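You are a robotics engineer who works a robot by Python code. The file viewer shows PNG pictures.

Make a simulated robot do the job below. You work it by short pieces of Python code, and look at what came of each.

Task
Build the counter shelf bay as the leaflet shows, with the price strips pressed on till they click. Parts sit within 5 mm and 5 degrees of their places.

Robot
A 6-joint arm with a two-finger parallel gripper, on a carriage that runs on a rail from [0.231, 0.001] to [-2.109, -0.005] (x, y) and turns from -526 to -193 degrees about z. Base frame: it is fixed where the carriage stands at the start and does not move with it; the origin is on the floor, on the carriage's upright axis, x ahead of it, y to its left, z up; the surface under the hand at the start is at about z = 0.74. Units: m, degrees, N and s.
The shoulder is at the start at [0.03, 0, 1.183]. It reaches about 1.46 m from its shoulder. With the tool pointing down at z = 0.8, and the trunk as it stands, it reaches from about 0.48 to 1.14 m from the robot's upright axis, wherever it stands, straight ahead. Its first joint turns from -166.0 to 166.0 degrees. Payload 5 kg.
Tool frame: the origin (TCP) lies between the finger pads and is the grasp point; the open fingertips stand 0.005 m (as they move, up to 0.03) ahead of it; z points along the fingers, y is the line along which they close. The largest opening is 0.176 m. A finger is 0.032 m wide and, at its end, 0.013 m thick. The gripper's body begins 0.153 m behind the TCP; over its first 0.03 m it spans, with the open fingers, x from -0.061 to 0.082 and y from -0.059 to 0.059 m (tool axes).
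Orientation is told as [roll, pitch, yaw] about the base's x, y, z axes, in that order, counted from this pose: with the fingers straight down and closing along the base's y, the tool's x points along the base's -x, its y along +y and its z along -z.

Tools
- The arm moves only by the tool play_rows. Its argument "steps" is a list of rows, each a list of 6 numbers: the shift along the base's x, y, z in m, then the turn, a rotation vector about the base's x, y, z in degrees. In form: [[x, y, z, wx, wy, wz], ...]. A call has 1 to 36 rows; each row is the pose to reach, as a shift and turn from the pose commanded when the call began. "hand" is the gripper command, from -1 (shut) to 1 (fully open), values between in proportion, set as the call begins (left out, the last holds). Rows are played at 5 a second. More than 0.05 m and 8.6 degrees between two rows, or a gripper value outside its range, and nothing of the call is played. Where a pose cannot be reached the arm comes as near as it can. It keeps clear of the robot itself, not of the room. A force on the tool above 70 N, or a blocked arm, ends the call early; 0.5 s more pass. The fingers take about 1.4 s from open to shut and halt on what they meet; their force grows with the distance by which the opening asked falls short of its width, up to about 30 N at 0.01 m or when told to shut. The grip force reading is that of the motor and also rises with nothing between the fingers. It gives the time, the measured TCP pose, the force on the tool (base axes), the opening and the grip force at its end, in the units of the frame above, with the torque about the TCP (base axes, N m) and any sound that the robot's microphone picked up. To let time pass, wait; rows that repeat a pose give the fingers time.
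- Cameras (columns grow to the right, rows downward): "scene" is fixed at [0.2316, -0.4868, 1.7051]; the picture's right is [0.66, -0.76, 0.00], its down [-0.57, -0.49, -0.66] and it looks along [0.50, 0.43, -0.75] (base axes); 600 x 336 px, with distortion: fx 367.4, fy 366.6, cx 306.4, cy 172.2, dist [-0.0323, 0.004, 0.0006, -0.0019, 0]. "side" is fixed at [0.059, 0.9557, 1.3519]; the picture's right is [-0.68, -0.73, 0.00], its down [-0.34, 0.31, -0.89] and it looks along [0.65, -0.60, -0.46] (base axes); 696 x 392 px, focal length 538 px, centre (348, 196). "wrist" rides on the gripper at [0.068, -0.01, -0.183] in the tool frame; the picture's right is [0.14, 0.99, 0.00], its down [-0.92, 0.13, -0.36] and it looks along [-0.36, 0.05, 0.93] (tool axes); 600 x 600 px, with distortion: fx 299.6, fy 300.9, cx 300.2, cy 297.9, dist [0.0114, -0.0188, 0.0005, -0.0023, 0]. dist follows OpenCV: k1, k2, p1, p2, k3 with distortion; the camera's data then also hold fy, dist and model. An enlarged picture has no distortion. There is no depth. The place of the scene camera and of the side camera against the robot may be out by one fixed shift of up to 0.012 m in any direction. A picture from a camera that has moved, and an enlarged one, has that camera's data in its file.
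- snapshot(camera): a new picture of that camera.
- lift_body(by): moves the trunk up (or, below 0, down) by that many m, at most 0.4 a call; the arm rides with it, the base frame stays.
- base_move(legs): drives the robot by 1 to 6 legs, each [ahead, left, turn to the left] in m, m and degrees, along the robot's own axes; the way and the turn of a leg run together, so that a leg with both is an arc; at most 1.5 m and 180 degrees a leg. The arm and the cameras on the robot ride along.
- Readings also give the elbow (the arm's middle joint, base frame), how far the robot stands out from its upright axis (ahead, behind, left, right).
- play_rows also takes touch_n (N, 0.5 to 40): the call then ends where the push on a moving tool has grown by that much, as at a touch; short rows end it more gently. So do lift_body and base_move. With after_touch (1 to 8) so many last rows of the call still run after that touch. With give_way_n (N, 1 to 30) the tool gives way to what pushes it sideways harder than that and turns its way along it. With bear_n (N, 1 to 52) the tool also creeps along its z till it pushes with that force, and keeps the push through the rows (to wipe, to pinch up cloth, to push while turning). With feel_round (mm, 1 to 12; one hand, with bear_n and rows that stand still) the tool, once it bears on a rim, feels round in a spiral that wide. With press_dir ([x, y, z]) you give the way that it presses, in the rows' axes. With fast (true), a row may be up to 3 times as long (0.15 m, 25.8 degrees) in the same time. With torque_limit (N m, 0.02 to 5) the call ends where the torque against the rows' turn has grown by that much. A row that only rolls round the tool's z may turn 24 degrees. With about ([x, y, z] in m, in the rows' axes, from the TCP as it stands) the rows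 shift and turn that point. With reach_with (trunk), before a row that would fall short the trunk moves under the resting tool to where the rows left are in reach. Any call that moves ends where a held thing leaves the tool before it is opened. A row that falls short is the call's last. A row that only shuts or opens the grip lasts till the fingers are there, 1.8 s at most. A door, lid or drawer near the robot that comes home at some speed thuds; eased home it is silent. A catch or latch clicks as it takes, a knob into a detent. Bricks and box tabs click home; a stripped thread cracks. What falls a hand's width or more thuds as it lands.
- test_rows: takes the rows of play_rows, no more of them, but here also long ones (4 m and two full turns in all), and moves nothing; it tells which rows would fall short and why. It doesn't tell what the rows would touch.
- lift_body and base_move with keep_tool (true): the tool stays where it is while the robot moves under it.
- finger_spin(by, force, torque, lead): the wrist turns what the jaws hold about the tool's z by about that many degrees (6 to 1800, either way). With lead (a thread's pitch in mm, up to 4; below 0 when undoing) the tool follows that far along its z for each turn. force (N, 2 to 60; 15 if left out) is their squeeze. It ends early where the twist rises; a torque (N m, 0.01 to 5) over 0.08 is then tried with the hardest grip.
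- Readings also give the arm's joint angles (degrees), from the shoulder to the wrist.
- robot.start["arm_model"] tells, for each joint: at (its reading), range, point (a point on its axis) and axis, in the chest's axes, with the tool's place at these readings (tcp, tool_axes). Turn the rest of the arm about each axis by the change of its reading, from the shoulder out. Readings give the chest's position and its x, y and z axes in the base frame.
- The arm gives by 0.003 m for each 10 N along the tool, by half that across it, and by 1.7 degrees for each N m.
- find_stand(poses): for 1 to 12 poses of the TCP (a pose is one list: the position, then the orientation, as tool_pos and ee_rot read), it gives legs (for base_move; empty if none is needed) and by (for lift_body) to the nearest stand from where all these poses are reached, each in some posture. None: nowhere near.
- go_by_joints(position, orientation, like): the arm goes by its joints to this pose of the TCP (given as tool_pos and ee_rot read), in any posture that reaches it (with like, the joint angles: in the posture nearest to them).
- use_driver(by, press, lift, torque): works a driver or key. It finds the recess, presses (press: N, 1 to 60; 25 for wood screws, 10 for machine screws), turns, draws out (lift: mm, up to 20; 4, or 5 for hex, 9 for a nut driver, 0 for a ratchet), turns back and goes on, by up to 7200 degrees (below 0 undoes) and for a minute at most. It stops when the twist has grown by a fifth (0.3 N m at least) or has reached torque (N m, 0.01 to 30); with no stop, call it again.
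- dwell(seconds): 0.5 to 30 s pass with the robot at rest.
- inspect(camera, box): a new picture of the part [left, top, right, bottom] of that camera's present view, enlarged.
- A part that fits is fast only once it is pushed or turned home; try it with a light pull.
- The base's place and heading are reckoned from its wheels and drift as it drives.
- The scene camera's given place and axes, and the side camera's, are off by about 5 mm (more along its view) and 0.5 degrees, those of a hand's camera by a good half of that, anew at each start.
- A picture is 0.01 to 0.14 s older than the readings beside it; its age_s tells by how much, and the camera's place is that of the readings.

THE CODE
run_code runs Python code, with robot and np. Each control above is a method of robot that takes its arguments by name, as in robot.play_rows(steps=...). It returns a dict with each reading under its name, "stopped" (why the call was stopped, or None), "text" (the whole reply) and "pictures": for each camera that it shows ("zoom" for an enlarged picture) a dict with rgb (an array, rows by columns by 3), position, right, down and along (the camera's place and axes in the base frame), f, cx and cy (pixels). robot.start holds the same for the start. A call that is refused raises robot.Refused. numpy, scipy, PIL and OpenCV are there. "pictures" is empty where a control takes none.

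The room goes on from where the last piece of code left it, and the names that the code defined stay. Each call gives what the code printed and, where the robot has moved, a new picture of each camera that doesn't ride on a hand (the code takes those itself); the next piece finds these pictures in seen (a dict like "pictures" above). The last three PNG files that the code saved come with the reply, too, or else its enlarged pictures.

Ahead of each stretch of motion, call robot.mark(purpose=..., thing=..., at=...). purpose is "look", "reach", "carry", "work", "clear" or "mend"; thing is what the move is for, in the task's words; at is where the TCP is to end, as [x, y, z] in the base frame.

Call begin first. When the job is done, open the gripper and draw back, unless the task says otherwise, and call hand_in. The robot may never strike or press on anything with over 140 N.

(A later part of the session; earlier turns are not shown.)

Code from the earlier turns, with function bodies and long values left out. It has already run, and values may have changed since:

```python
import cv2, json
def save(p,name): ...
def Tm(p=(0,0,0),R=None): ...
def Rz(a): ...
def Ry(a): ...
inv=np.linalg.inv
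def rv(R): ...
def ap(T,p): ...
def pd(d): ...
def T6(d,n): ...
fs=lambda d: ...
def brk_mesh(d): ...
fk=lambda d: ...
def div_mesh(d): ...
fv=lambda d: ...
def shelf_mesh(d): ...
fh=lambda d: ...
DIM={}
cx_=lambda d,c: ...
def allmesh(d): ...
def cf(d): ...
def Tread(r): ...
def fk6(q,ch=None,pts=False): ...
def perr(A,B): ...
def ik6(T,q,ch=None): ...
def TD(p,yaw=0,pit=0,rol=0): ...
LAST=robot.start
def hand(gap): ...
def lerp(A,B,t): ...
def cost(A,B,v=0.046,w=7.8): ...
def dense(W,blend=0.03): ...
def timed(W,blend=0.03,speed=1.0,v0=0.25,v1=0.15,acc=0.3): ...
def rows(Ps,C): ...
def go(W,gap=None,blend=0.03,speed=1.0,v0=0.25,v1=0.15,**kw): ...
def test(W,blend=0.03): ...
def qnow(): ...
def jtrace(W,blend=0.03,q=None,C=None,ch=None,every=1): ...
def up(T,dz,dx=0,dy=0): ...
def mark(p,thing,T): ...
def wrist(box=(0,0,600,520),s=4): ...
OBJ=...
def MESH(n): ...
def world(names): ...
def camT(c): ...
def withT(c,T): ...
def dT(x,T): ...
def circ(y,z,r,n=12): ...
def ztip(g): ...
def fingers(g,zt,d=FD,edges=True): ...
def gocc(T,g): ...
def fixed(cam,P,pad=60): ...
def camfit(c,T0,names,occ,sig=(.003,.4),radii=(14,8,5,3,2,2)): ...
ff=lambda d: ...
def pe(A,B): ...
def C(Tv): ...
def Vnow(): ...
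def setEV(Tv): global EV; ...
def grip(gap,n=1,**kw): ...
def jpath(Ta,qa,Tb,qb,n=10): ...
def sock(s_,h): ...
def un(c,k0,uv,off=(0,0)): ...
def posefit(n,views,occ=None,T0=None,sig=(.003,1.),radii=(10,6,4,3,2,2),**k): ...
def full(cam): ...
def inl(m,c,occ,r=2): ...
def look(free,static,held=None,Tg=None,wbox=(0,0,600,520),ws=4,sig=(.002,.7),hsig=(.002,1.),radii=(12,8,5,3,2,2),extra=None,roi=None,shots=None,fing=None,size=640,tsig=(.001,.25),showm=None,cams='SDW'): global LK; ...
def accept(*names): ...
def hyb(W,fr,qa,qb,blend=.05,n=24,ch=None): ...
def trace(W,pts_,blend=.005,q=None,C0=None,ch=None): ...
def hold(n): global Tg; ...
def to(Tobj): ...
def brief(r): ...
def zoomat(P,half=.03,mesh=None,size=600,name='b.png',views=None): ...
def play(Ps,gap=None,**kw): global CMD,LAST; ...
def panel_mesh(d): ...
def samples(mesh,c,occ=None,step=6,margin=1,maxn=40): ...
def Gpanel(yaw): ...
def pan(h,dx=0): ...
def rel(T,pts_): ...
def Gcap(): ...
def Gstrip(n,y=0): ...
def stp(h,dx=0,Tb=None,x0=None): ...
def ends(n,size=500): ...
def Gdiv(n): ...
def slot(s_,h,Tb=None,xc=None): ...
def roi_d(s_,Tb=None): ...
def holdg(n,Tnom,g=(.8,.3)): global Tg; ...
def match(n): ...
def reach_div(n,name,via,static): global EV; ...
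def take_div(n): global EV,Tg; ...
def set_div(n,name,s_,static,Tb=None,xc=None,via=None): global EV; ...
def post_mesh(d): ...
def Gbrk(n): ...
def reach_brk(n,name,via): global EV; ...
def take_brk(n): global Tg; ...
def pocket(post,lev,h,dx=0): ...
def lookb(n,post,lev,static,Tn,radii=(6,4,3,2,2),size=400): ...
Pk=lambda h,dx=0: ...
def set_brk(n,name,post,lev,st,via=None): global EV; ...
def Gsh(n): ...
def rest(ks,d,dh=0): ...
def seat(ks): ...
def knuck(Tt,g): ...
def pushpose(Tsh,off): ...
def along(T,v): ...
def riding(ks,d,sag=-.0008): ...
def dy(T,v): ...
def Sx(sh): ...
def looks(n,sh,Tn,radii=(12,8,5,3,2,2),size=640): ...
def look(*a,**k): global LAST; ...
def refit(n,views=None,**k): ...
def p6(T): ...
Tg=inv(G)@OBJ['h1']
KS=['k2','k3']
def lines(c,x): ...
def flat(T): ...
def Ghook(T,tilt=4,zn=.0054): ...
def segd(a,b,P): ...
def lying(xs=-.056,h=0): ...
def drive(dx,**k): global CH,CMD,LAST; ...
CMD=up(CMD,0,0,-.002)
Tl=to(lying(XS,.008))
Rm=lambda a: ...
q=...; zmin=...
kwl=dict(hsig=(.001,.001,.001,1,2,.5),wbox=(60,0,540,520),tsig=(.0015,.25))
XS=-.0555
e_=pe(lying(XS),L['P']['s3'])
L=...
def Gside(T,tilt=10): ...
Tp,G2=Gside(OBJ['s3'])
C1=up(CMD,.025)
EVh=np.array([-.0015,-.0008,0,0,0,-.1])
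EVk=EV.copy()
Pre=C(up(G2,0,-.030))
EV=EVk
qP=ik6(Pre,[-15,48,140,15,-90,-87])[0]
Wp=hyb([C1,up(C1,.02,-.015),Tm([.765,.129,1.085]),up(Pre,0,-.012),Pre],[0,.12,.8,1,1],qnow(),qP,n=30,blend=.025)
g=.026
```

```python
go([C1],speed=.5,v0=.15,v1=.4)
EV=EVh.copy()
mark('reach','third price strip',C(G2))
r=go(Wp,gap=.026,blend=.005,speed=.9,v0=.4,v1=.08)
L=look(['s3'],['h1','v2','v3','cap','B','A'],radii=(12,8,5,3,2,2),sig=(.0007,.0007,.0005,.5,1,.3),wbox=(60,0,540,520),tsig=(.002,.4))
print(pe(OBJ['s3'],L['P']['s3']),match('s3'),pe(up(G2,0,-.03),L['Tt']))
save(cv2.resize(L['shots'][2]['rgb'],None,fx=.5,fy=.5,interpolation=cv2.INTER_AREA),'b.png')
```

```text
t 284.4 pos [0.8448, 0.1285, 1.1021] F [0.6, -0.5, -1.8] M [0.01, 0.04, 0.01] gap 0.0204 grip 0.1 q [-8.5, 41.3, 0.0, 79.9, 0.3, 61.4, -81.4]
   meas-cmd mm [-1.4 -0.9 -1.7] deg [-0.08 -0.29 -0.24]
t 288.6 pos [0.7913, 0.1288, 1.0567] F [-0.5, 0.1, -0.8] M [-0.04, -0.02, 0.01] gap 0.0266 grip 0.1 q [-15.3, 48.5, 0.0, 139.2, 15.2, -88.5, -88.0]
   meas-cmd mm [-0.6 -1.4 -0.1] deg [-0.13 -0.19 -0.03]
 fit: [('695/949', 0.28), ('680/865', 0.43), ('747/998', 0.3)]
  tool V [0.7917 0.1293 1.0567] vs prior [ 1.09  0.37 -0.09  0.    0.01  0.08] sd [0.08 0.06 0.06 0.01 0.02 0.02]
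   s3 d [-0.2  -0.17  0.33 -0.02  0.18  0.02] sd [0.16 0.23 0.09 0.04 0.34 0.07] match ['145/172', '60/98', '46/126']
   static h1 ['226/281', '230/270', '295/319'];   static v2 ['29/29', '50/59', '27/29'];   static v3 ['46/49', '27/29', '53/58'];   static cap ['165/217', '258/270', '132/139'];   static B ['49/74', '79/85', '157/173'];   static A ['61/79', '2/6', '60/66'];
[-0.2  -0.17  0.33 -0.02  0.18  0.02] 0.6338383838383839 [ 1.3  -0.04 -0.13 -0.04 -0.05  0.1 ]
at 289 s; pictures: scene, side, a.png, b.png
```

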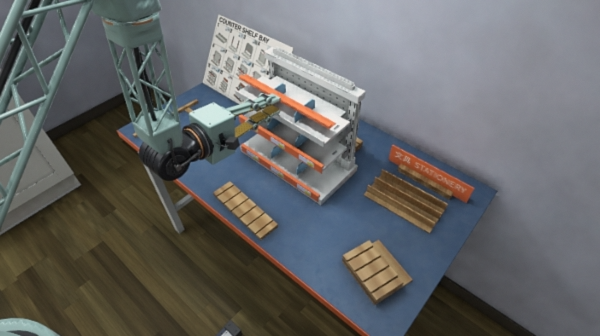

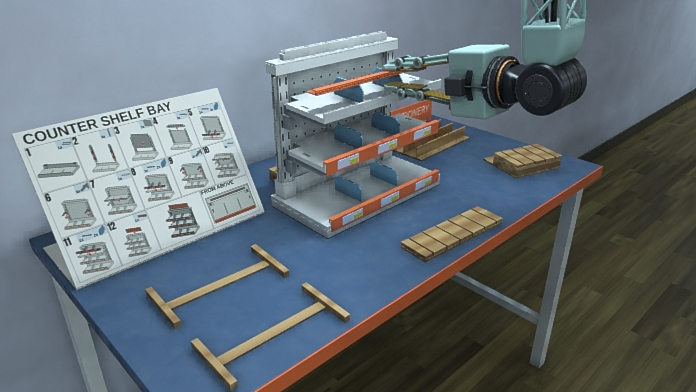

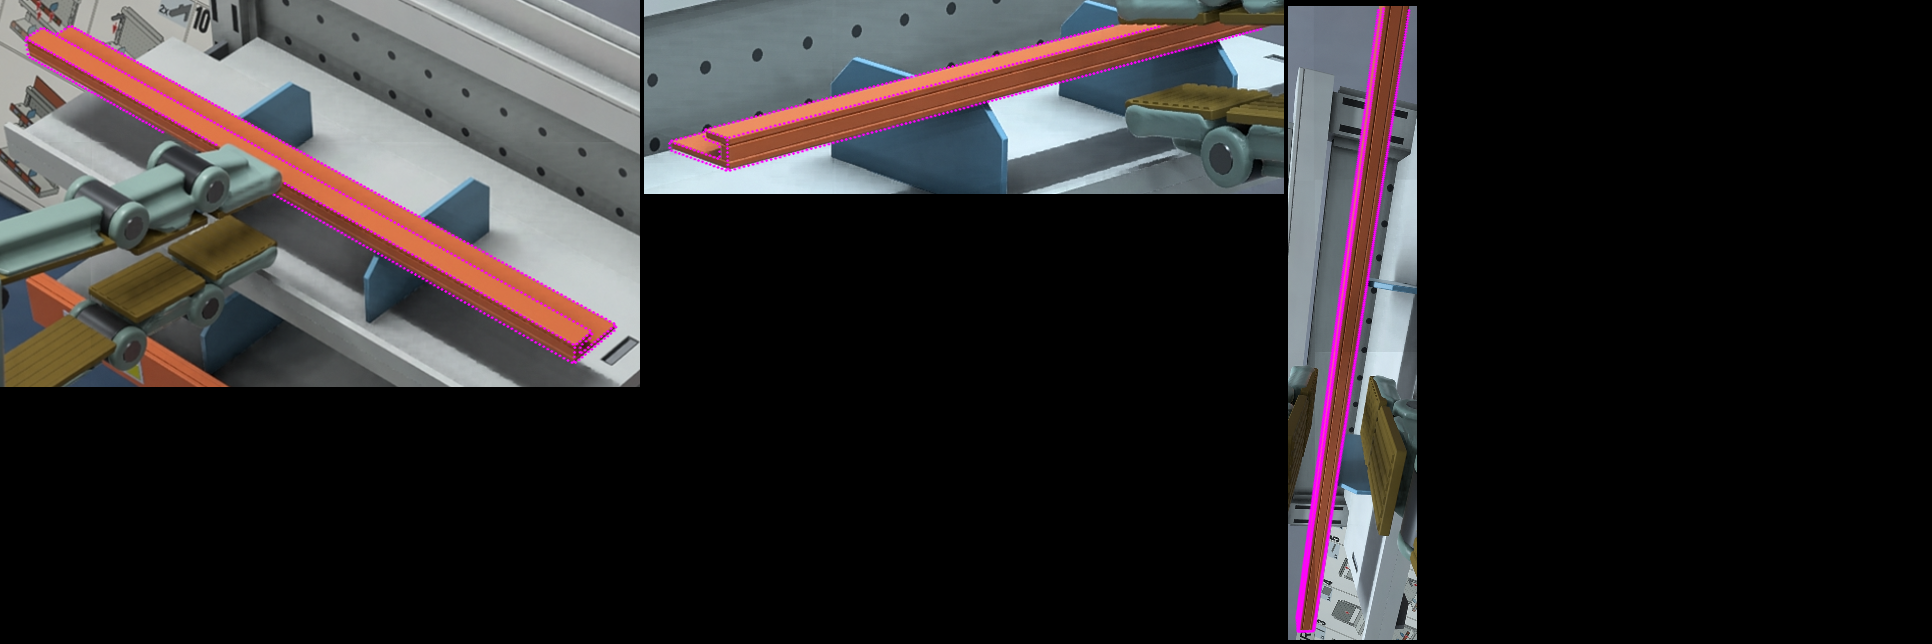

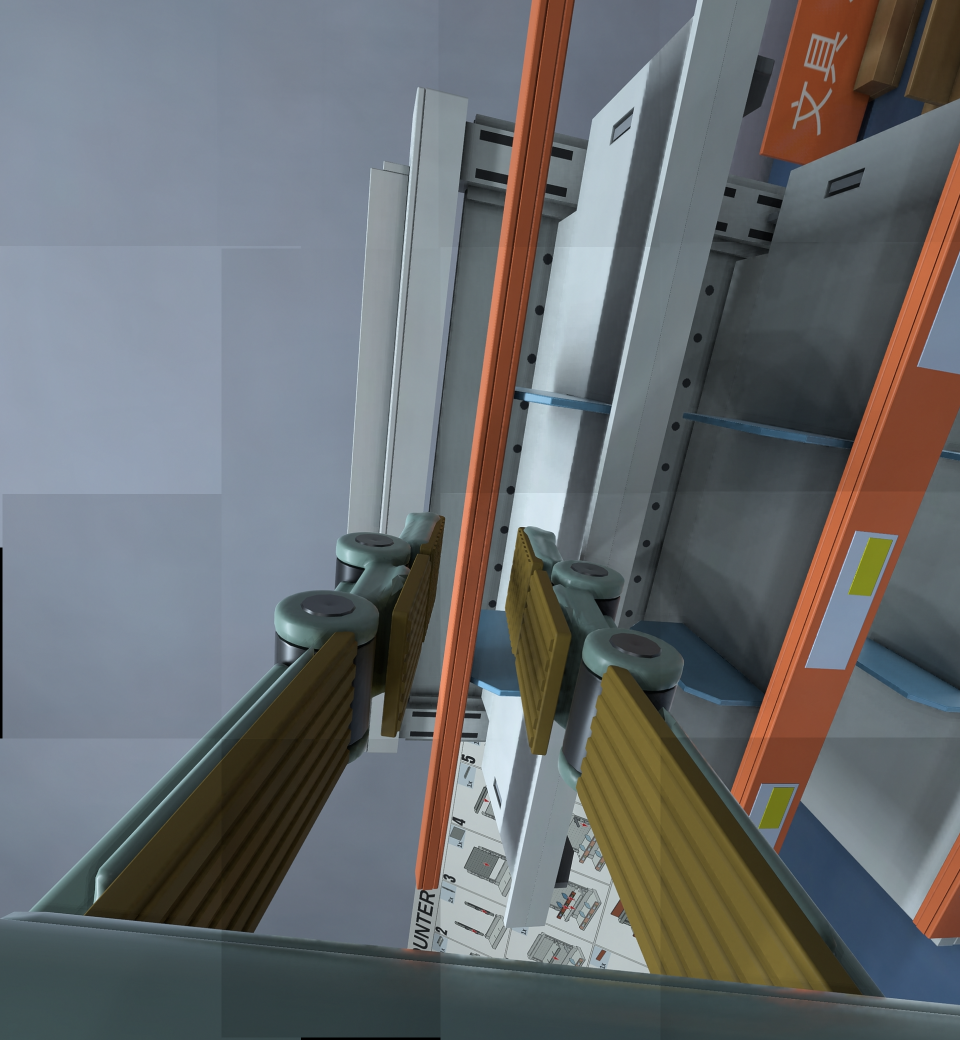

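```python
e_=perr(CMD,L['Tt']); EV=.3*EV+.7*np.r_[e_[:3],np.degrees(e_[3:]/.3)]
OBJ['s3']=lerp(OBJ['s3'],L['P']['s3'],.7); Tp,G2=Gside(OBJ['s3'])
r=go([C(G2)],speed=.15,v0=.08,v1=.03,touch_n=3)
kw2=dict(wbox=(60,0,540,520),tsig=(.001,.25))
L=look(['s3'],['h1','v2','v3','cap','B'],radii=(6,4,3,2,2),sig=(.001,.001,.0005,.5,1,.4),size=500,**kw2)
e_=pe(G2,L['Tt']); print(pe(OBJ['s3'],L['P']['s3']),match('s3'),e_)
g=LAST['finger_gap']; print('tips in strip frame',(ap(inv(L['P']['s3'])@L['Tt'],[[0,-g/2,ztip(g)],[0,g/2,ztip(g)]])*1000).round(2))
assert not r['stopped'] and np.abs(e_[:3]).max()<1.6
setEV(L['Tt'])
r=grip(0.0)
Tg=inv(G2)@Tp
L=look([],['h1','v2','v3','cap','B'],held='s3',Tg=Tg,radii=(10,6,4,3,2,2),hsig=(.002,.002,.001,1,4,1),**kw2)
print(pe(Tp,L['P']['s3']),match('s3'))
g=LAST['finger_gap']; print('tips in strip frame',(ap(inv(L['P']['s3'])@L['Tt'],[[0,-g/2,ztip(g)],[0,g/2,ztip(g)]])*1000).round(2))
```

```text
t 290.1 pos [0.8207, 0.13, 1.0551] F [-0.2, 0.5, -0.1] M [-0.04, -0.03, -0.02] gap 0.0266 grip 0.1 q [-14.5, 48.5, 0.0, 135.7, 14.5, -85.2, -88.9]
   meas-cmd mm [-0.2 -0.1 -2.1] deg [-0.14 -0.35  0.03]
 fit: [('591/814', 0.25), ('638/806', 0.41), ('688/928', 0.31)]
  tool V [0.8211 0.1297 1.0567] vs prior [ 0.79  0.48  0.24  0.01 -0.13  0.05] sd [0.1  0.05 0.05 0.01 0.03 0.02]
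   s3 d [-0.02 -0.11 -0.02 -0.01 -0.31 -0.01] sd [0.17 0.23 0.08 0.03 0.33 0.07] match ['124/156', '65/110', '61/123']
   static h1 ['207/254', '201/241', '263/312'];   static v2 ['24/24', '48/57', '25/25'];   static v3 ['46/49', '16/18', '65/74'];   static cap ['165/217', '275/284', '139/148'];   static B ['48/66', '44/48', '147/158'];
[-0.02 -0.11 -0.02 -0.01 -0.31 -0.01] 0.6426735218508998 [ 0.85  0.46 -0.36 -0.03 -0.22  0.07]
tips in strip frame [[ 21.44   0.61 -15.84]
 [ -4.75   0.6  -11.18]]
EV [ 0.26 -0.36 -0.45 -0.05 -0.26  0.04]
t 290.6 pos [0.8191, 0.1298, 1.057] F [-0.4, -0.5, -0.5] M [-0.01, 0.01, 0.01] gap 0.0107 grip 29.4 q [-14.5, 48.5, 0.0, 135.8, 14.5, -85.3, -88.9]
   | mean force: [0.01, -0.17, 0.0]
   meas-cmd mm [-1.8 -0.3 -0.2] deg [-0.14 -0.35  0.03]
 fit: [('579/804', 0.31), ('632/758', 0.37), ('706/791', 0.26)]
  tool V [0.8204 0.1293 1.0566] vs prior [-0.05 -0.18 -0.17  0.03  0.03  0.02] sd [0.15 0.05 0.07 0.01 0.03 0.02]
   s3 d [-0.91 -0.17  0.26 -0.    0.07 -0.16] sd [0.21 0.25 0.06 0.03 0.29 0.08] match ['121/156', '57/85', '98/101']
   static h1 ['212/264', '206/249', '251/274'];   static v2 ['28/28', '46/57', '12/15'];   static v3 ['46/51', '6/11', '71/82'];   static cap ['169/228', '277/287', '143/148'];   static B ['58/77', '61/69', '157/170'];
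[-0.74 -0.07 -0.12 -0.02 -0.15 -0.07] 0.8070175438596491
tips in strip frame [[ 10.74   0.21 -11.4 ]
 [  0.04   0.2  -11.42]]
at 291 s; pictures: scene, side, a.png
```

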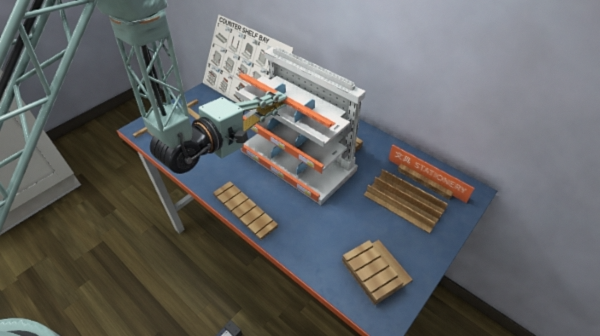

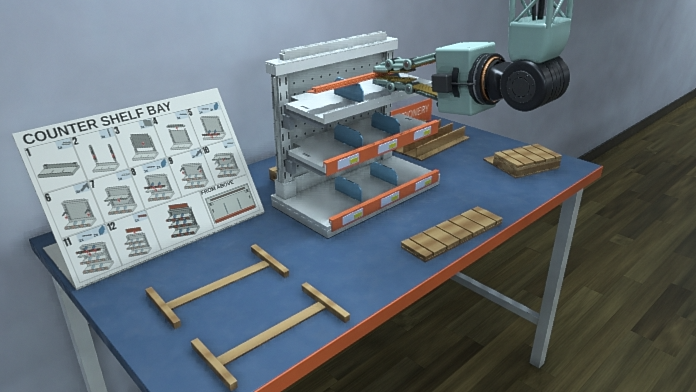

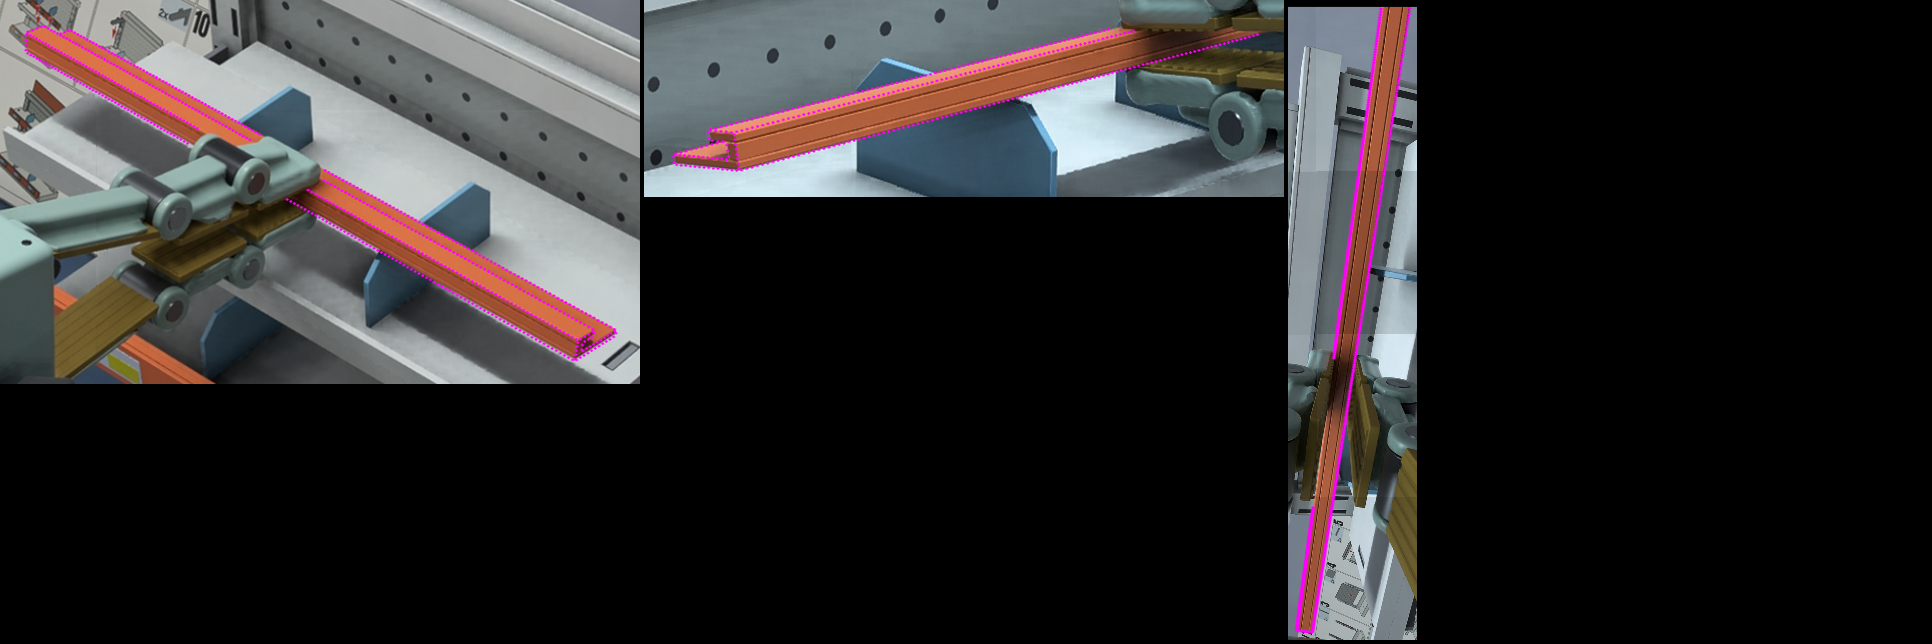

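```python
hold('s3')
S=Sx('h1'); EVk=EV.copy(); EVv=np.array([-.0017,-.0006,-.0003,0,-.1,-.15]); EV=EVv
Tq=to(S(.05,-.012)); Te=to(S(.018,-.004)); EV=EVk
C1=up(CMD,.012,-.002)
qE=ik6(Te,[-9,40,90,0,48,-81])[0]; print(qE)
Wp=[C1]+hyb([C1,up(C1,.02,-.02),Tm([.775,.1295,1.105]),Tq,Te],[0,.05,.45,1,1],qnow(),qE,n=32,blend=.02)
Hi=inv(OBJ['h1']); q=qnow()
for P in timed([CMD]+Wp,.005,.9,.1,.06):
    q,e_=ik6(P,q); V=ap(Hi@P@Tg,[[x,y,z] for y in(.18,-.18,.06,-.06) for x,z in((0,-.03),(.011,-.012))])
    print(q.round(0),(V[:,[0,2]]*1000).round(0).astype(int).tolist())
print(robot.test_rows(steps=rows(Wp,CMD))['text'])
```

```text
EV [-0.45 -0.76 -0.54 -0.04 -0.26  0.06]
[ -8.7801  39.3928  90.9989   0.017   48.4982 -81.2562]
[-14.  47. 136.  14. -84. -89.] [[-27, 51], [-43, 65], [-29, 51], [-45, 65], [-28, 51], [-44, 65], [-28, 51], [-44, 65]]
[-14.  43. 138.  14. -78. -89.] [[-43, 66], [-58, 81], [-42, 60], [-57, 75], [-43, 64], [-58, 79], [-42, 62], [-57, 77]]
[-14.  38. 138.  13. -68. -88.] [[-54, 74], [-67, 90], [-52, 59], [-65, 75], [-53, 69], [-67, 85], [-53, 64], [-66, 80]]
[-13.  34. 137.  12. -56. -88.] [[-63, 78], [-74, 96], [-61, 54], [-72, 72], [-62, 70], [-73, 88], [-61, 62], [-73, 80]]
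[-12.  31. 135.  10. -43. -87.] [[-70, 81], [-79, 100], [-69, 49], [-78, 68], [-70, 70], [-79, 89], [-70, 60], [-79, 79]]
[-11.  28. 132.   9. -31. -86.] [[-76, 81], [-83, 101], [-77, 44], [-83, 64], [-76, 69], [-83, 89], [-77, 57], [-83, 76]]
[-10.  27. 128.   8. -19. -86.] [[-81, 80], [-85, 100], [-82, 40], [-87, 60], [-81, 66], [-85, 87], [-82, 53], [-86, 73]]
[ -9.  26. 123.   7.  -7. -85.] [[-84, 76], [-86, 97], [-87, 36], [-88, 57], [-85, 62], [-87, 83], [-86, 49], [-88, 70]]
[ -9.  27. 118.   5.   4. -84.] [[-86, 70], [-85, 91], [-90, 33], [-89, 54], [-87, 58], [-86, 79], [-88, 45], [-88, 66]]
[ -9.  28. 112.   4.  15. -84.] [[-87, 63], [-84, 84], [-91, 31], [-88, 52], [-89, 52], [-85, 73], [-90, 41], [-87, 62]]
[ -8.  30. 106.   3.  26. -83.] [[-88, 54], [-83, 75], [-92, 30], [-86, 50], [-90, 46], [-84, 66], [-91, 38], [-85, 58]]
[ -9.  33. 101.   2.  36. -82.] [[-90, 45], [-82, 64], [-92, 29], [-84, 48], [-90, 40], [-82, 59], [-91, 34], [-83, 54]]
[ -9.  35.  96.   1.  43. -82.] [[-90, 35], [-81, 54], [-91, 27], [-81, 46], [-90, 33], [-81, 52], [-91, 30], [-81, 49]]
[ -9.  38.  92.   0.  48. -81.] [[-90, 23], [-79, 42], [-89, 22], [-78, 40], [-89, 23], [-79, 41], [-89, 22], [-78, 40]]
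[ -9.  39.  91.   0.  49. -81.] [[-87, 9], [-76, 27], [-85, 9], [-74, 27], [-86, 9], [-75, 27], [-86, 9], [-75, 27]]
[ -9.  39.  91.   0.  48. -81.] [[-85, 2], [-74, 20], [-84, 2], [-73, 20], [-85, 2], [-74, 20], [-84, 2], [-73, 20]]
every row is in reach
at 291 s; pictures: scene, side
```

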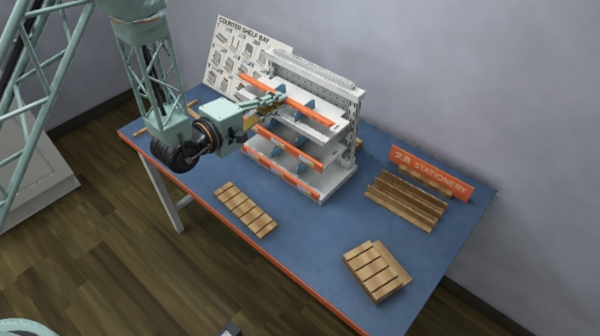

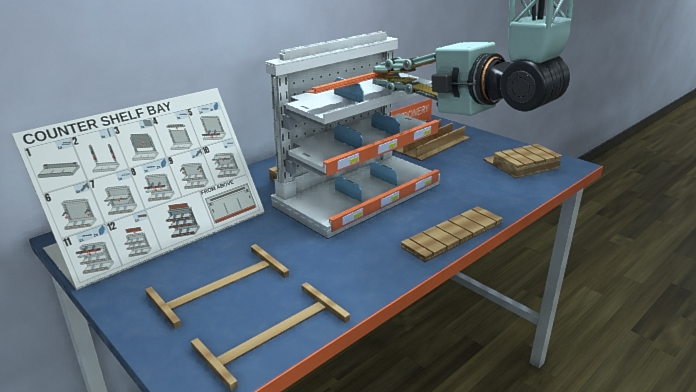

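```python
Wp=[C1]+hyb([C1,up(C1,.024,-.02),Tm([.773,.1295,1.112]),up(Tq,.004),Te],[0,.05,.47,1,1],qnow(),qE,n=32,blend=.02)
EV=EVv.copy()
mark('carry','third price strip',to(S(0)))
r=go(Wp,blend=.005,speed=.85,v0=.1,v1=.06)
def looks(n,sh,Tn,radii=(12,8,5,3,2,2),size=640):
    look([sh],['base','s1','cap'],held=n,Tg=Tg,radii=radii,hsig=(.0015,1.),sig=(.0007,.3),wbox=(100,0,500,520),size=size,roi=ap(OBJ['base'],[[-.18,.19,0],[-.18,-.19,0]]))
    OBJ[sh]=LK['P'][sh]
    e_=pe(Tn(),LK['P'][n]); print('err',e_,'match',round(match(n),2),'ends',np.round((ap(inv(OBJ[sh])@LK['P'][n],[[.003,.18,0],[.003,-.18,0]])-[DIM['h_x0'],0,.014])*1000,2).tolist()); return e_
looks('s3','h1',lambda:S(.018,-.004))
```

```text
t 294.7 pos [0.8129, 0.1298, 1.0526] F [0.1, -0.7, -0.3] M [0.03, -0.07, 0.02] gap 0.0107 grip 30.0 q [-9.0, 39.4, 0.0, 91.1, -0.2, 48.3, -80.9]
   meas-cmd mm [-0.9 -0.1 -0.4] deg [-0.08 -0.11 -0.13]
 fit: [('875/1108', 0.32), ('1182/1402', 0.38), ('167/231', 0.26)]
  tool V [0.8122 0.1289 1.0511] vs prior [-0.04 -0.27 -1.6  -0.05 -0.09  0.13] sd [0.16 0.16 0.3  0.07 0.12 0.05]
   h1 d [-0.04  0.06  0.04 -0.    0.04  0.04] sd [0.13 0.12 0.08 0.03 0.06 0.04] match ['167/193', '183/208', '95/142']
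   s3 d [-0.06 -0.63 -0.36  0.02 -0.88  0.01] sd [0.05 0.25 0.29 0.07 0.31 0.02] match ['175/202', '226/260', '90/96']
   static base ['189/224', '306/383', '-'];   static s1 ['213/216', '261/268', '-'];   static cap ['213/273', '274/283', '-'];
err [ 0.15 -1.04 -2.11 -0.05 -1.01  0.1 ] match 0.88 ends [[-4.22, 178.96, 15.79], [-3.56, -181.04, 16.1]]
at 295 s; pictures: scene, side, a.png
```

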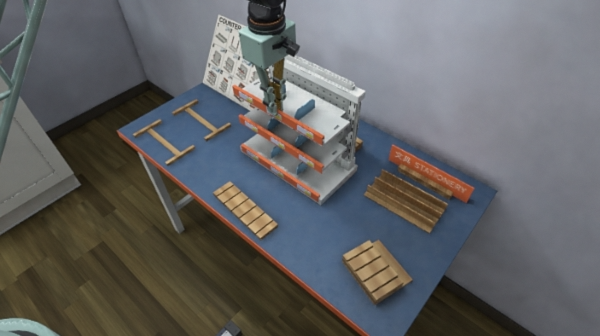

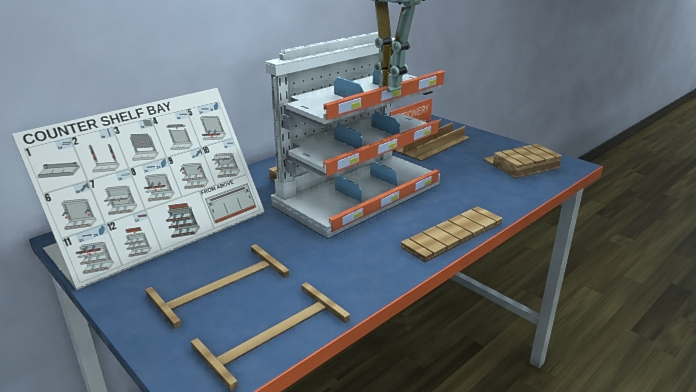

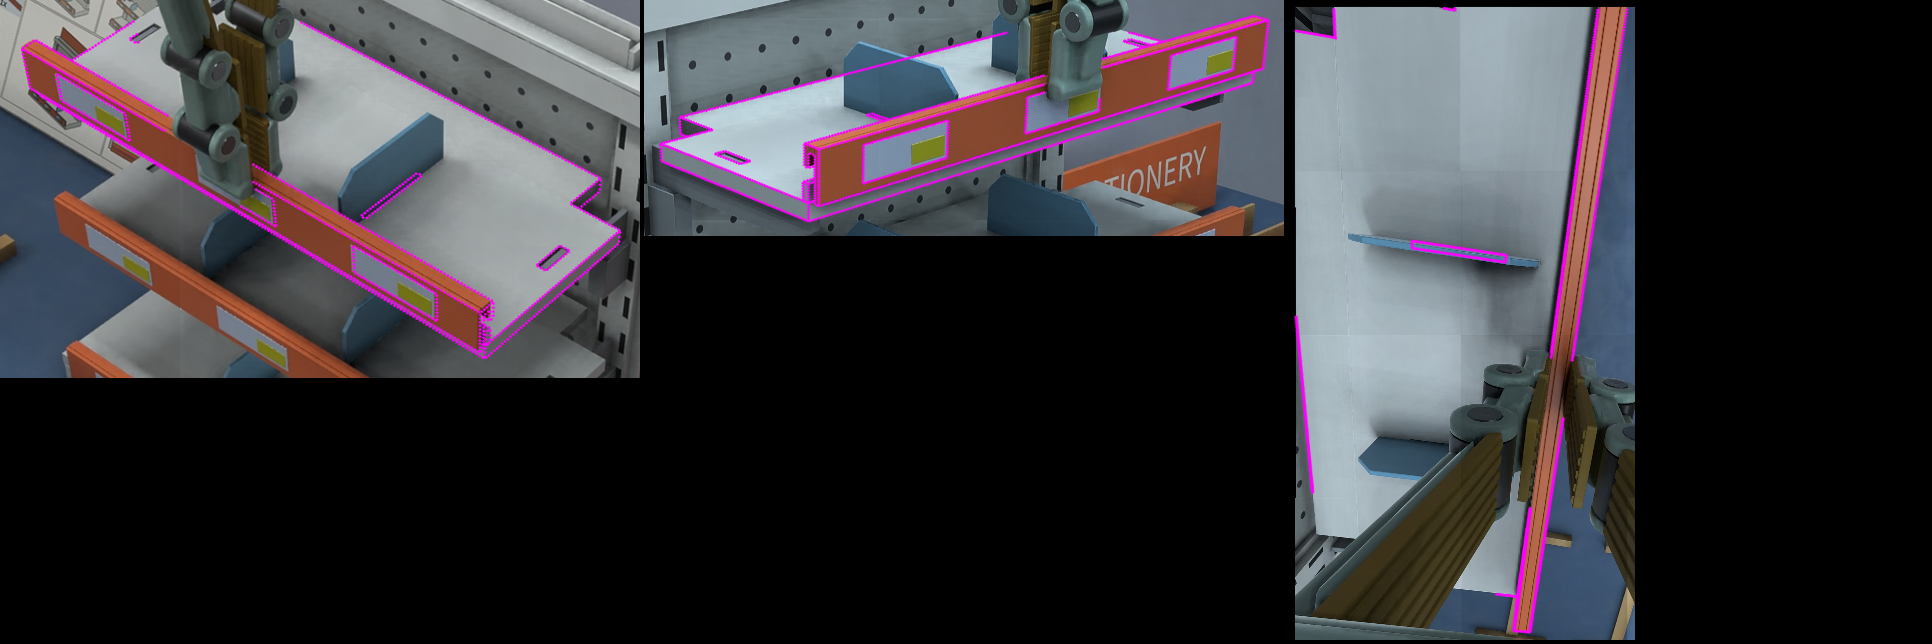

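```python
holdg('s3',S(.018,-.004),(.9,.7))
mark('work','third price strip',to(S(0)))
r=go([to(S(.0125,-.0001)),to(S(-.004,-.0001))],blend=.002,speed=.12,v0=.03,v1=.05,touch_n=7)
looks('s3','h1',lambda:S(0),radii=(8,5,3,2,2),size=450); ends('s3')
```

```text
EV [-1.55 -0.97 -1.93 -0.08 -0.2  -0.02]
t 296.5 pos [0.8167, 0.1293, 1.0352] F [-2.4, -1.0, 2.0] M [0.0, 0.08, -0.01] gap 0.0107 grip 29.6 q [-8.9, 40.9, 0.0, 90.4, 0.0, 48.1, -81.1]
   | heard: snap
   | stopped in row 5: the force on the tool changed by as much as was asked; the commanded pose now lies on the row's line, as far along as the tool got
   meas-cmd mm [-1.4 -1.5 -0. ] deg [-0.12 -0.12 -0.15]
 fit: [('820/1032', 0.31), ('1146/1378', 0.39), ('145/202', 0.4)]
  tool V [0.8165 0.1294 1.0351] vs prior [-0.05 -0.09  1.19  0.15 -0.13  0.12] sd [0.17 0.14 0.25 0.07 0.15 0.05]
   h1 d [ 0.19  0.58 -0.09 -0.   -0.08 -0.03] sd [0.17 0.12 0.07 0.03 0.08 0.05] match ['136/151', '174/195', '63/105']
   s3 d [-0.09  0.52 -0.37 -0.09 -0.62  0.  ] sd [0.05 0.22 0.27 0.07 0.31 0.02] match ['171/200', '238/258', '92/97']
   static base ['187/224', '307/383', '-'];   static s1 ['213/216', '258/268', '-'];   static cap ['177/242', '265/272', '-'];
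err [-0.37 -0.56 -0.31  0.05 -0.65  0.11] match 0.9 ends [[-0.73, 179.44, -0.11], [-0.02, -180.56, -0.43]]
at 296 s; pictures: scene, side, a.png, b.png
```

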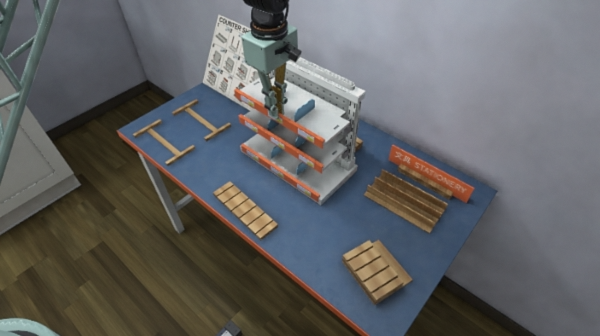

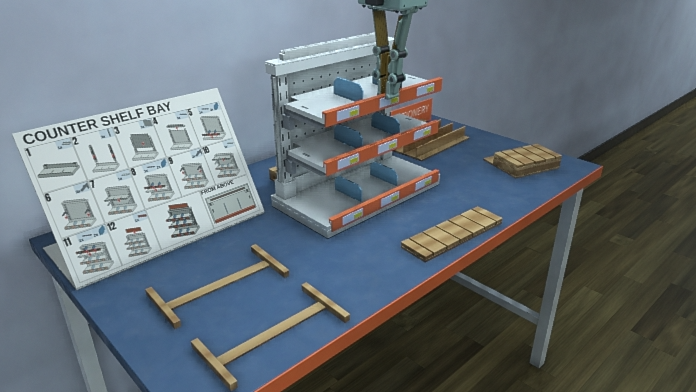

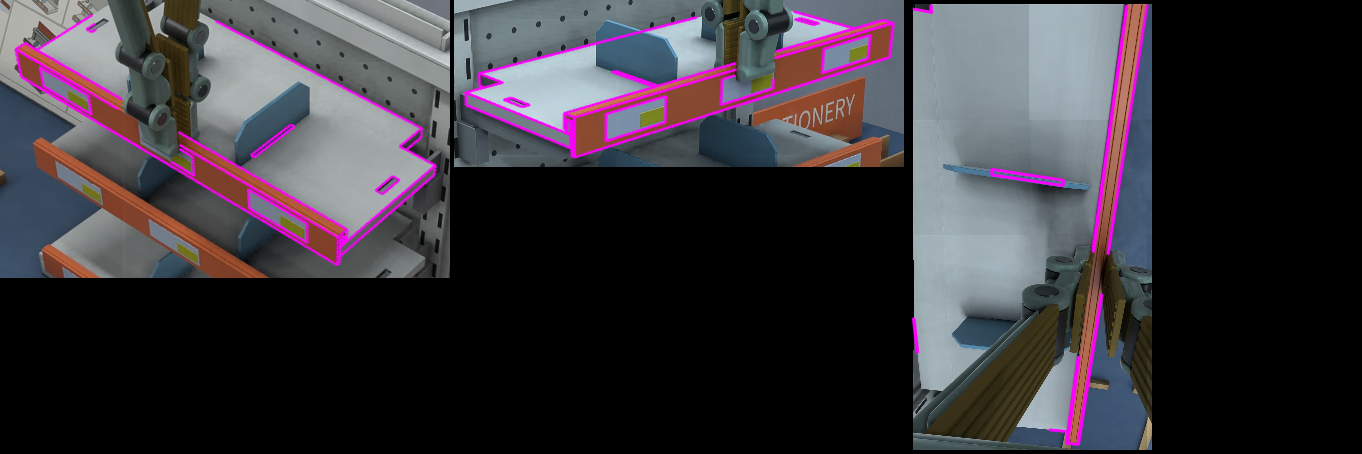

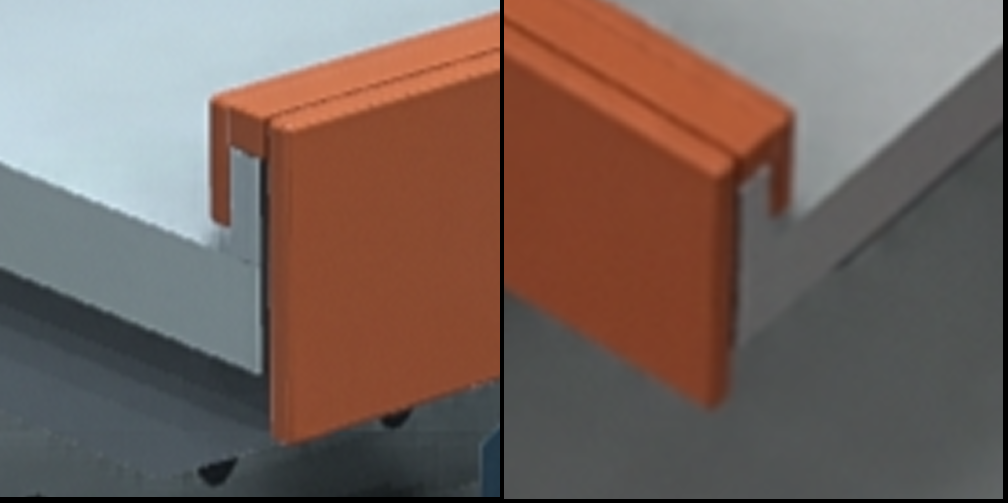

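```python
hold('s3'); Tsh=OBJ['h1'].copy(); Cdown=CMD.copy()
mark('work','third price strip',up(CMD,.002))
r=play([up(CMD,.001),up(CMD,.002),up(CMD,.002),up(CMD,.002)])
looks('s3','h1',lambda:S(0),radii=(5,3,2,2),size=300)
print('shelf lip rose',(ap(OBJ['h1'],[-.077,0,0])-ap(Tsh,[-.077,0,0]))*1000)
```

```text
EV [-1.63 -1.46 -0.17  0.06 -0.31  0.07]
t 297.3 pos [0.8177, 0.1299, 1.0363] F [0.1, 1.0, -2.8] M [-0.01, 0.17, 0.02] gap 0.0107 grip 29.4 q [-8.9, 40.9, 0.0, 90.2, 0.1, 48.4, -81.1]
   | mean force: [0.28, -0.2, -3.37]
   meas-cmd mm [-0.4 -0.9 -0.9] deg [-0.12 -0.02 -0.15]
 fit: [('865/1042', 0.36), ('1142/1376', 0.39), ('134/201', 0.38)]
  tool V [0.8163 0.1296 1.0365] vs prior [-0.55  0.3  -0.36 -0.06  0.01  0.05] sd [0.18 0.15 0.36 0.11 0.16 0.05]
   h1 d [-0.01  0.2   0.37  0.    0.4   0.04] sd [0.19 0.12 0.07 0.03 0.09 0.06] match ['137/152', '171/192', '53/105']
   s3 d [ 0.09  0.13 -0.24  0.11  0.17  0.02] sd [0.05 0.22 0.35 0.1  0.34 0.02] match ['178/200', '235/261', '95/97']
   static base ['188/224', '311/383', '-'];   static s1 ['212/216', '260/268', '-'];   static cap ['227/248', '265/272', '-'];
err [-0.65 -0.38 -0.07  0.04 -0.78  0.07] match 0.91 ends [[-0.87, 179.62, 0.1], [-0.42, -180.38, -0.15]]
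shelf lip rose [-0.0159  0.1459  0.9103]
at 297 s; pictures: scene, side, a.png
```

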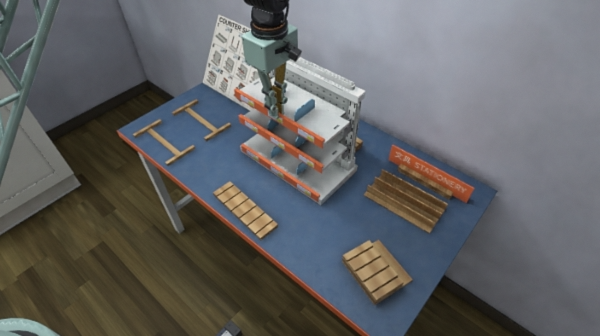

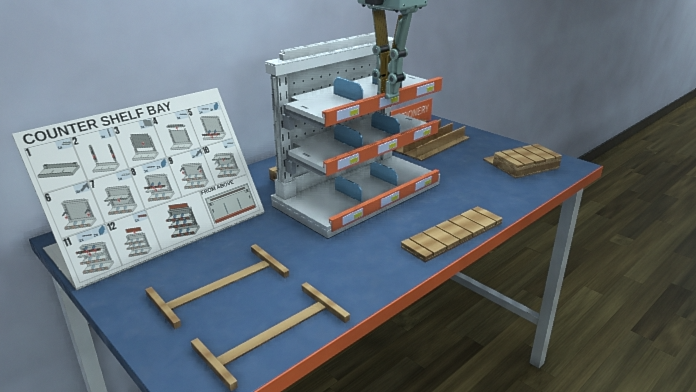

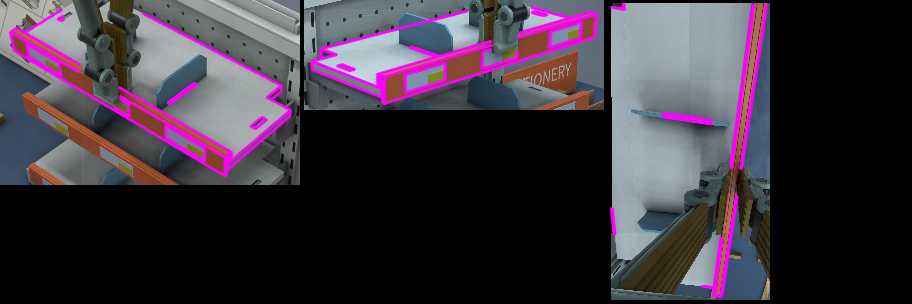

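```python
Tsr3=inv(OBJ['h1'])@LK['P']['s3']
mark('clear','third price strip',up(CMD,.05))
play([Cdown],gap=.022)
def Gsign(T): return T@TD([0,0,DIM['g_h']-.024+ztip(.004)],90)
EV=np.array([-.001,-.002,-.0005,0,0,-.05])
Gs=Gsign(OBJ['sign']); Hs=up(C(Gs),.05,-.12)
mark('reach','sign',C(Gs))
Wp=[up(CMD,.07,-.004),Tm([.83,-.18,1.10],lerp(CMD,Hs,.6)[:3,:3]),up(Hs,.05,-.03),Hs]
print(ik6(Hs,qnow()))
r=go(Wp,blend=[.035,.09,.04],v0=.15)
r=drive(.12)
refit('h1'); OBJ['s3']=OBJ['h1']@Tsr3; print(pe(seat(KS),OBJ['h1']))
L=look(['sign'],['base','B','s1'],sig=(.001,.5),wbox=(0,0,600,520),tsig=(.002,.3)); print(match('sign'),pe(CMD,L['Tt']))
```

```text
t 298.5 pos [0.8189, 0.1299, 1.0345] F [-0.3, 0.5, -0.1] M [-0.05, 0.05, -0.01] gap 0.022 grip 0.0 q [-8.9, 41.0, 0.0, 90.2, 0.1, 48.3, -81.1]
   meas-cmd mm [ 0.8 -0.9 -0.7] deg [-0.12 -0.02 -0.15]
(array([  14.8427,   66.7783,   52.2284,    0.3003,   60.0842, -105.2187]), np.float64(3.605312492993562e-09))
t 302.6 pos [1.001, -0.2672, 0.8755] F [0.1, 0.0, -0.1] M [-0.04, 0.03, 0.03] gap 0.022 grip 0.1 q [14.6, 66.9, 0.0, 51.9, 0.0, 60.3, -104.7]
   meas-cmd mm [-0.2 -0.4 -0.6] deg [-0.22  0.14 -0.23]
time: 304.0
tool_pos: [1.1189, -0.2676, 0.8745]
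ee_rot: [-0.9, 0.2, 89.9]
wrist_force: [0.7, -0.6, -0.3]
wrist_torque: [0.03, -0.02, 0.0]
finger_gap: 0.022
finger_force: 0.0
joint angles: [14.6, 66.8, 0.0, 52.3, 0.0, 59.9, -104.7]
elbow: [0.6937, -0.1571, 1.3995]
trunk travel left (down, up): [-0.15, 0.2]
robot x, y, heading: [0.0744, 0.001, -0.0]
stands out: [1.106, 2.409, 0.342, 0.355]
chest position: [0.0698, 0.0008, 1.1827]
chest axes: [[1.0, -0.0016, 0.0], [0.0016, 1.0, 0.0], [0.0, 0.0, 1.0]]
moved [0.1181 0.0003 0.    ] 0.2
   meas-cmd mm [-0.4 -1.1 -1.6] deg [-0.22  0.04 -0.33]
 fit: [('175/218', 0.17), ('239/243', 0.1)]
   h1 moved [-0.44 -0.09 -0.32  0.   -0.31 -0.02] sd [0.19 0.1  0.06 0.02 0.08 0.05]
[-0.07  0.67 -0.06  0.02 -0.25 -0.16]
 fit: [('156/190', 0.14), ('197/239', 0.37), ('167/249', 0.4)]
  tool V [ 1.1183 -0.2684  0.8758] vs prior [-0.11  0.12  0.51  0.01 -0.49 -0.03] sd [0.31 0.17 0.46 0.13 0.16 0.13]
   sign d [-0.12  0.04 -0.38  0.03  0.51  0.05] sd [0.36 0.17 0.26 0.13 0.17 0.12] match ['124/154', '71/74', '159/161']
   static base ['-', '13/20', '0/3'];   static B ['-', '105/127', '-'];   static s1 ['-', '-', '-'];
0.910025706940874 [-0.99 -1.85 -0.33 -0.05 -0.48 -0.16]
at 304 s; pictures: scene, side, a.png
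```

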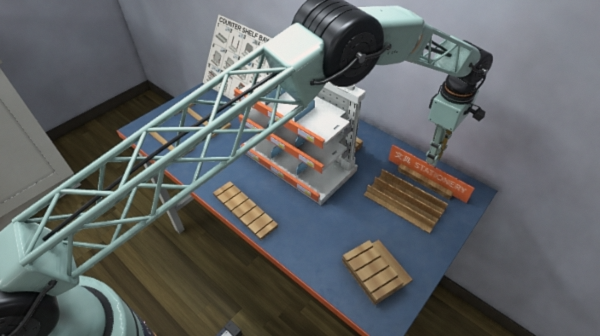

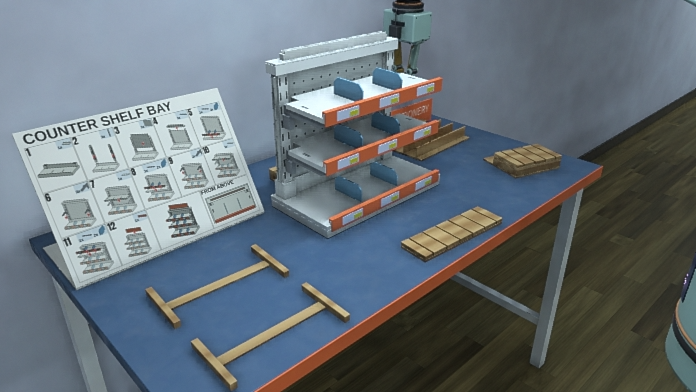

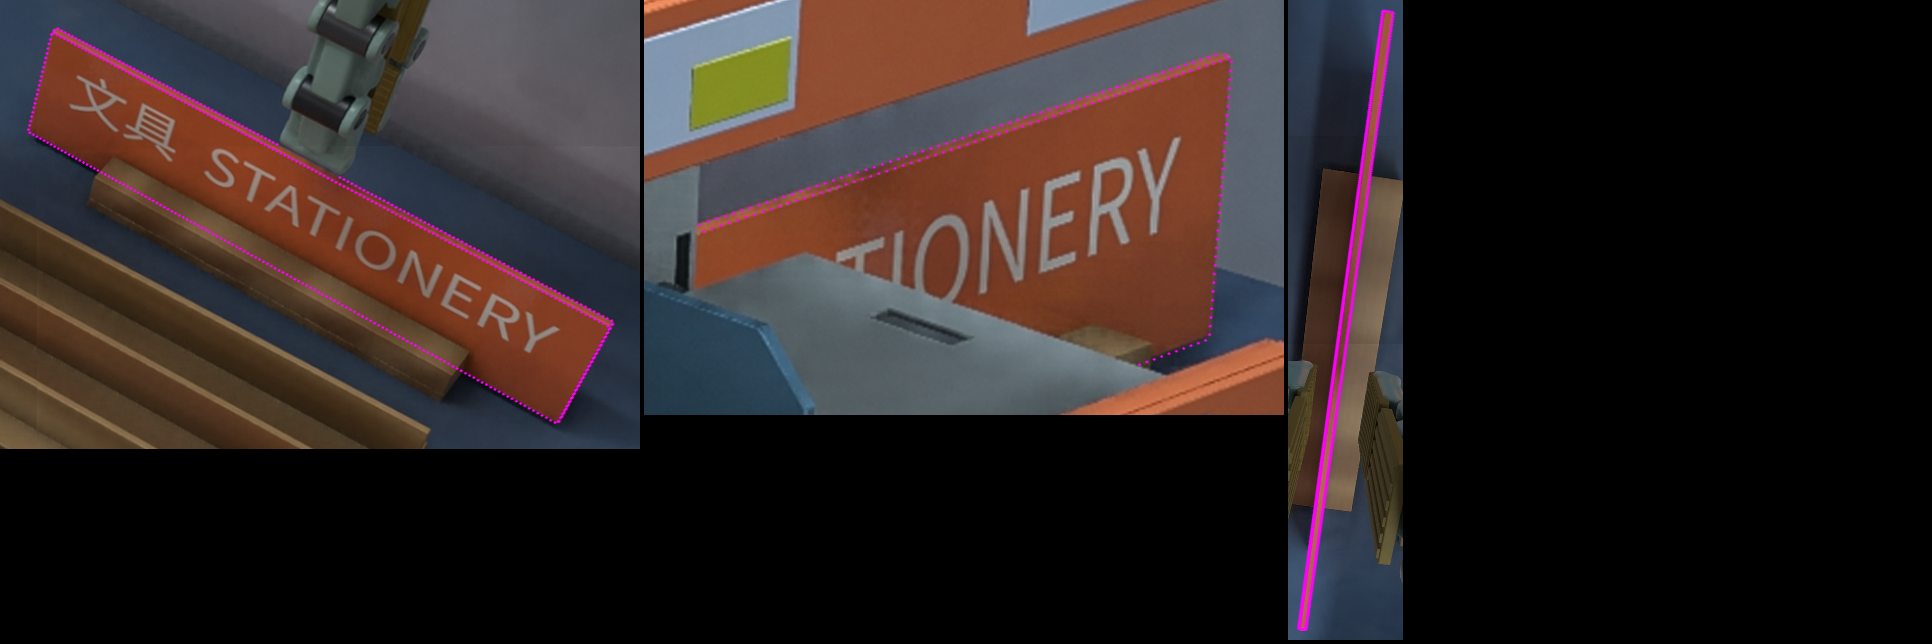

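```python
assert match('sign')>.7
EV=np.array([-.001,-.00185,-.0006,-.05,-.2,-.16]); OBJ['sign']=lerp(OBJ['sign'],L['P']['sign'],.6)
Gs=Gsign(OBJ['sign'])
mark('reach','sign',C(Gs))
r=go(C(Gs),speed=.35,v0=.15,v1=.08)
r=grip(0.0)
Tg=inv(Gs)@OBJ['sign']
assert .002<r['finger_gap']<.006
Sg=lambda h: OBJ['cap']@Tm([0,0,.024+h])
EV=np.array([-.001,-.0008,-.0005,0,-.1,-.1])
Tq=to(Sg(.05))
Wp=[up(CMD,.07),Tm([1.085,-.19,1.10],lerp(CMD,Tq,.5)[:3,:3]),Tm([1.03,.07,Tq[2,3]+.012],Tq[:3,:3]),Tq,to(Sg(.025))]
BL=[.035,.09,.04,.015]
q=qnow(); dmin=9; lo,hi=world(['cap']).V.min(0),world(['cap']).V.max(0); lo[2]=.74
Ps=timed([CMD]+Wp,BL,.9,.12,.06)
for P in Ps[:-3]:
    q,e_=ik6(P,q); assert e_<1e-4 and q[2]>22
    V=ap(P@Tg,[[0,y,z] for y in np.linspace(-.15,.15,16) for z in(0,.075)]); dmin=min(dmin,np.linalg.norm(V-np.clip(V,lo,hi),axis=1).min())
print('least distance to the frame',dmin); assert dmin>.015
mark('carry','sign',to(Sg(0)))
r=go(Wp,blend=BL,speed=.9,v0=.12,v1=.06)
kwg=dict(hsig=(.0015,.7),wbox=(100,0,500,520),tsig=(.0015,.25),sig=(.0006,.2))
L=look(['cap'],['h1','s3','B','A'],held='sign',Tg=Tg,radii=(12,8,5,3,2,2),**kwg)
def sg_err(h): 
    T=inv(LK['P']['cap'])@LK['P']['sign']; print('sign foot in cap frame',((ap(T,[[0,.15,0],[0,-.15,0]])-[0,0,.024])*1000).round(2).tolist(),rv(T).round(2),'match',round(match('sign'),2),round(match('cap'),2))
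sg_err(.025)
```

```text
t 305.2 pos [1.1221, -0.2694, 0.8261] F [-0.3, -0.2, -1.1] M [-0.02, 0.01, 0.03] gap 0.022 grip 0.1 q [14.6, 70.2, 0.0, 50.6, 0.1, 58.6, -104.7]
   meas-cmd mm [ 0.6 -2.4  0.1] deg [-0.19 -0.07 -0.37]
t 306.0 pos [1.122, -0.2694, 0.8261] F [-0.4, -0.3, -0.2] M [0.01, -0.02, -0.02] gap 0.0039 grip 25.3 q [14.6, 70.2, 0.0, 50.7, 0.1, 58.6, -104.7]
   | mean force: [-0.35, 0.16, -0.23]
   meas-cmd mm [ 0.5 -2.4  0.1] deg [-0.19 -0.17 -0.37]
least distance to the frame 0.03488804872309781
t 310.5 pos [0.9775, 0.128, 1.1901] F [0.2, 0.3, -1.1] M [-0.02, -0.04, 0.0] gap 0.0039 grip 25.5 q [-8.5, 38.1, 0.0, 75.0, -0.2, 66.8, -81.4]
   meas-cmd mm [-0.1 -1.9  0.4] deg [-0.31 -0.25 -0.29]
 fit: [('685/929', 0.49), ('639/766', 0.32), ('467/620', 0.39)]
  tool V [0.9763 0.1276 1.1904] vs prior [-0.45 -0.9   0.94  0.18 -0.22 -0.01] sd [0.15 0.23 0.18 0.06 0.05 0.03]
   cap d [-0.36  0.33 -0.04  0.01  0.03 -0.06] sd [0.12 0.09 0.06 0.03 0.15 0.04] match ['314/390', '353/373', '117/165']
   sign d [-0.    0.27  0.99 -0.19 -0.04 -0.03] sd [0.07 0.12 0.18 0.08 0.07 0.02] match ['103/160', '109/154', '142/151']
   static h1 ['102/122', '46/74', '151/181'];   static s3 ['67/69', '7/7', '70/101'];   static B ['90/109', '76/89', '8/21'];   static A ['62/79', '61/69', '-'];
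sign foot in cap frame [[0.53, 148.6, 26.95], [0.39, -151.4, 27.52]] [-0.11 -0.33 -0.03] match 0.76 0.84
at 310 s; pictures: scene, side, a.png
```

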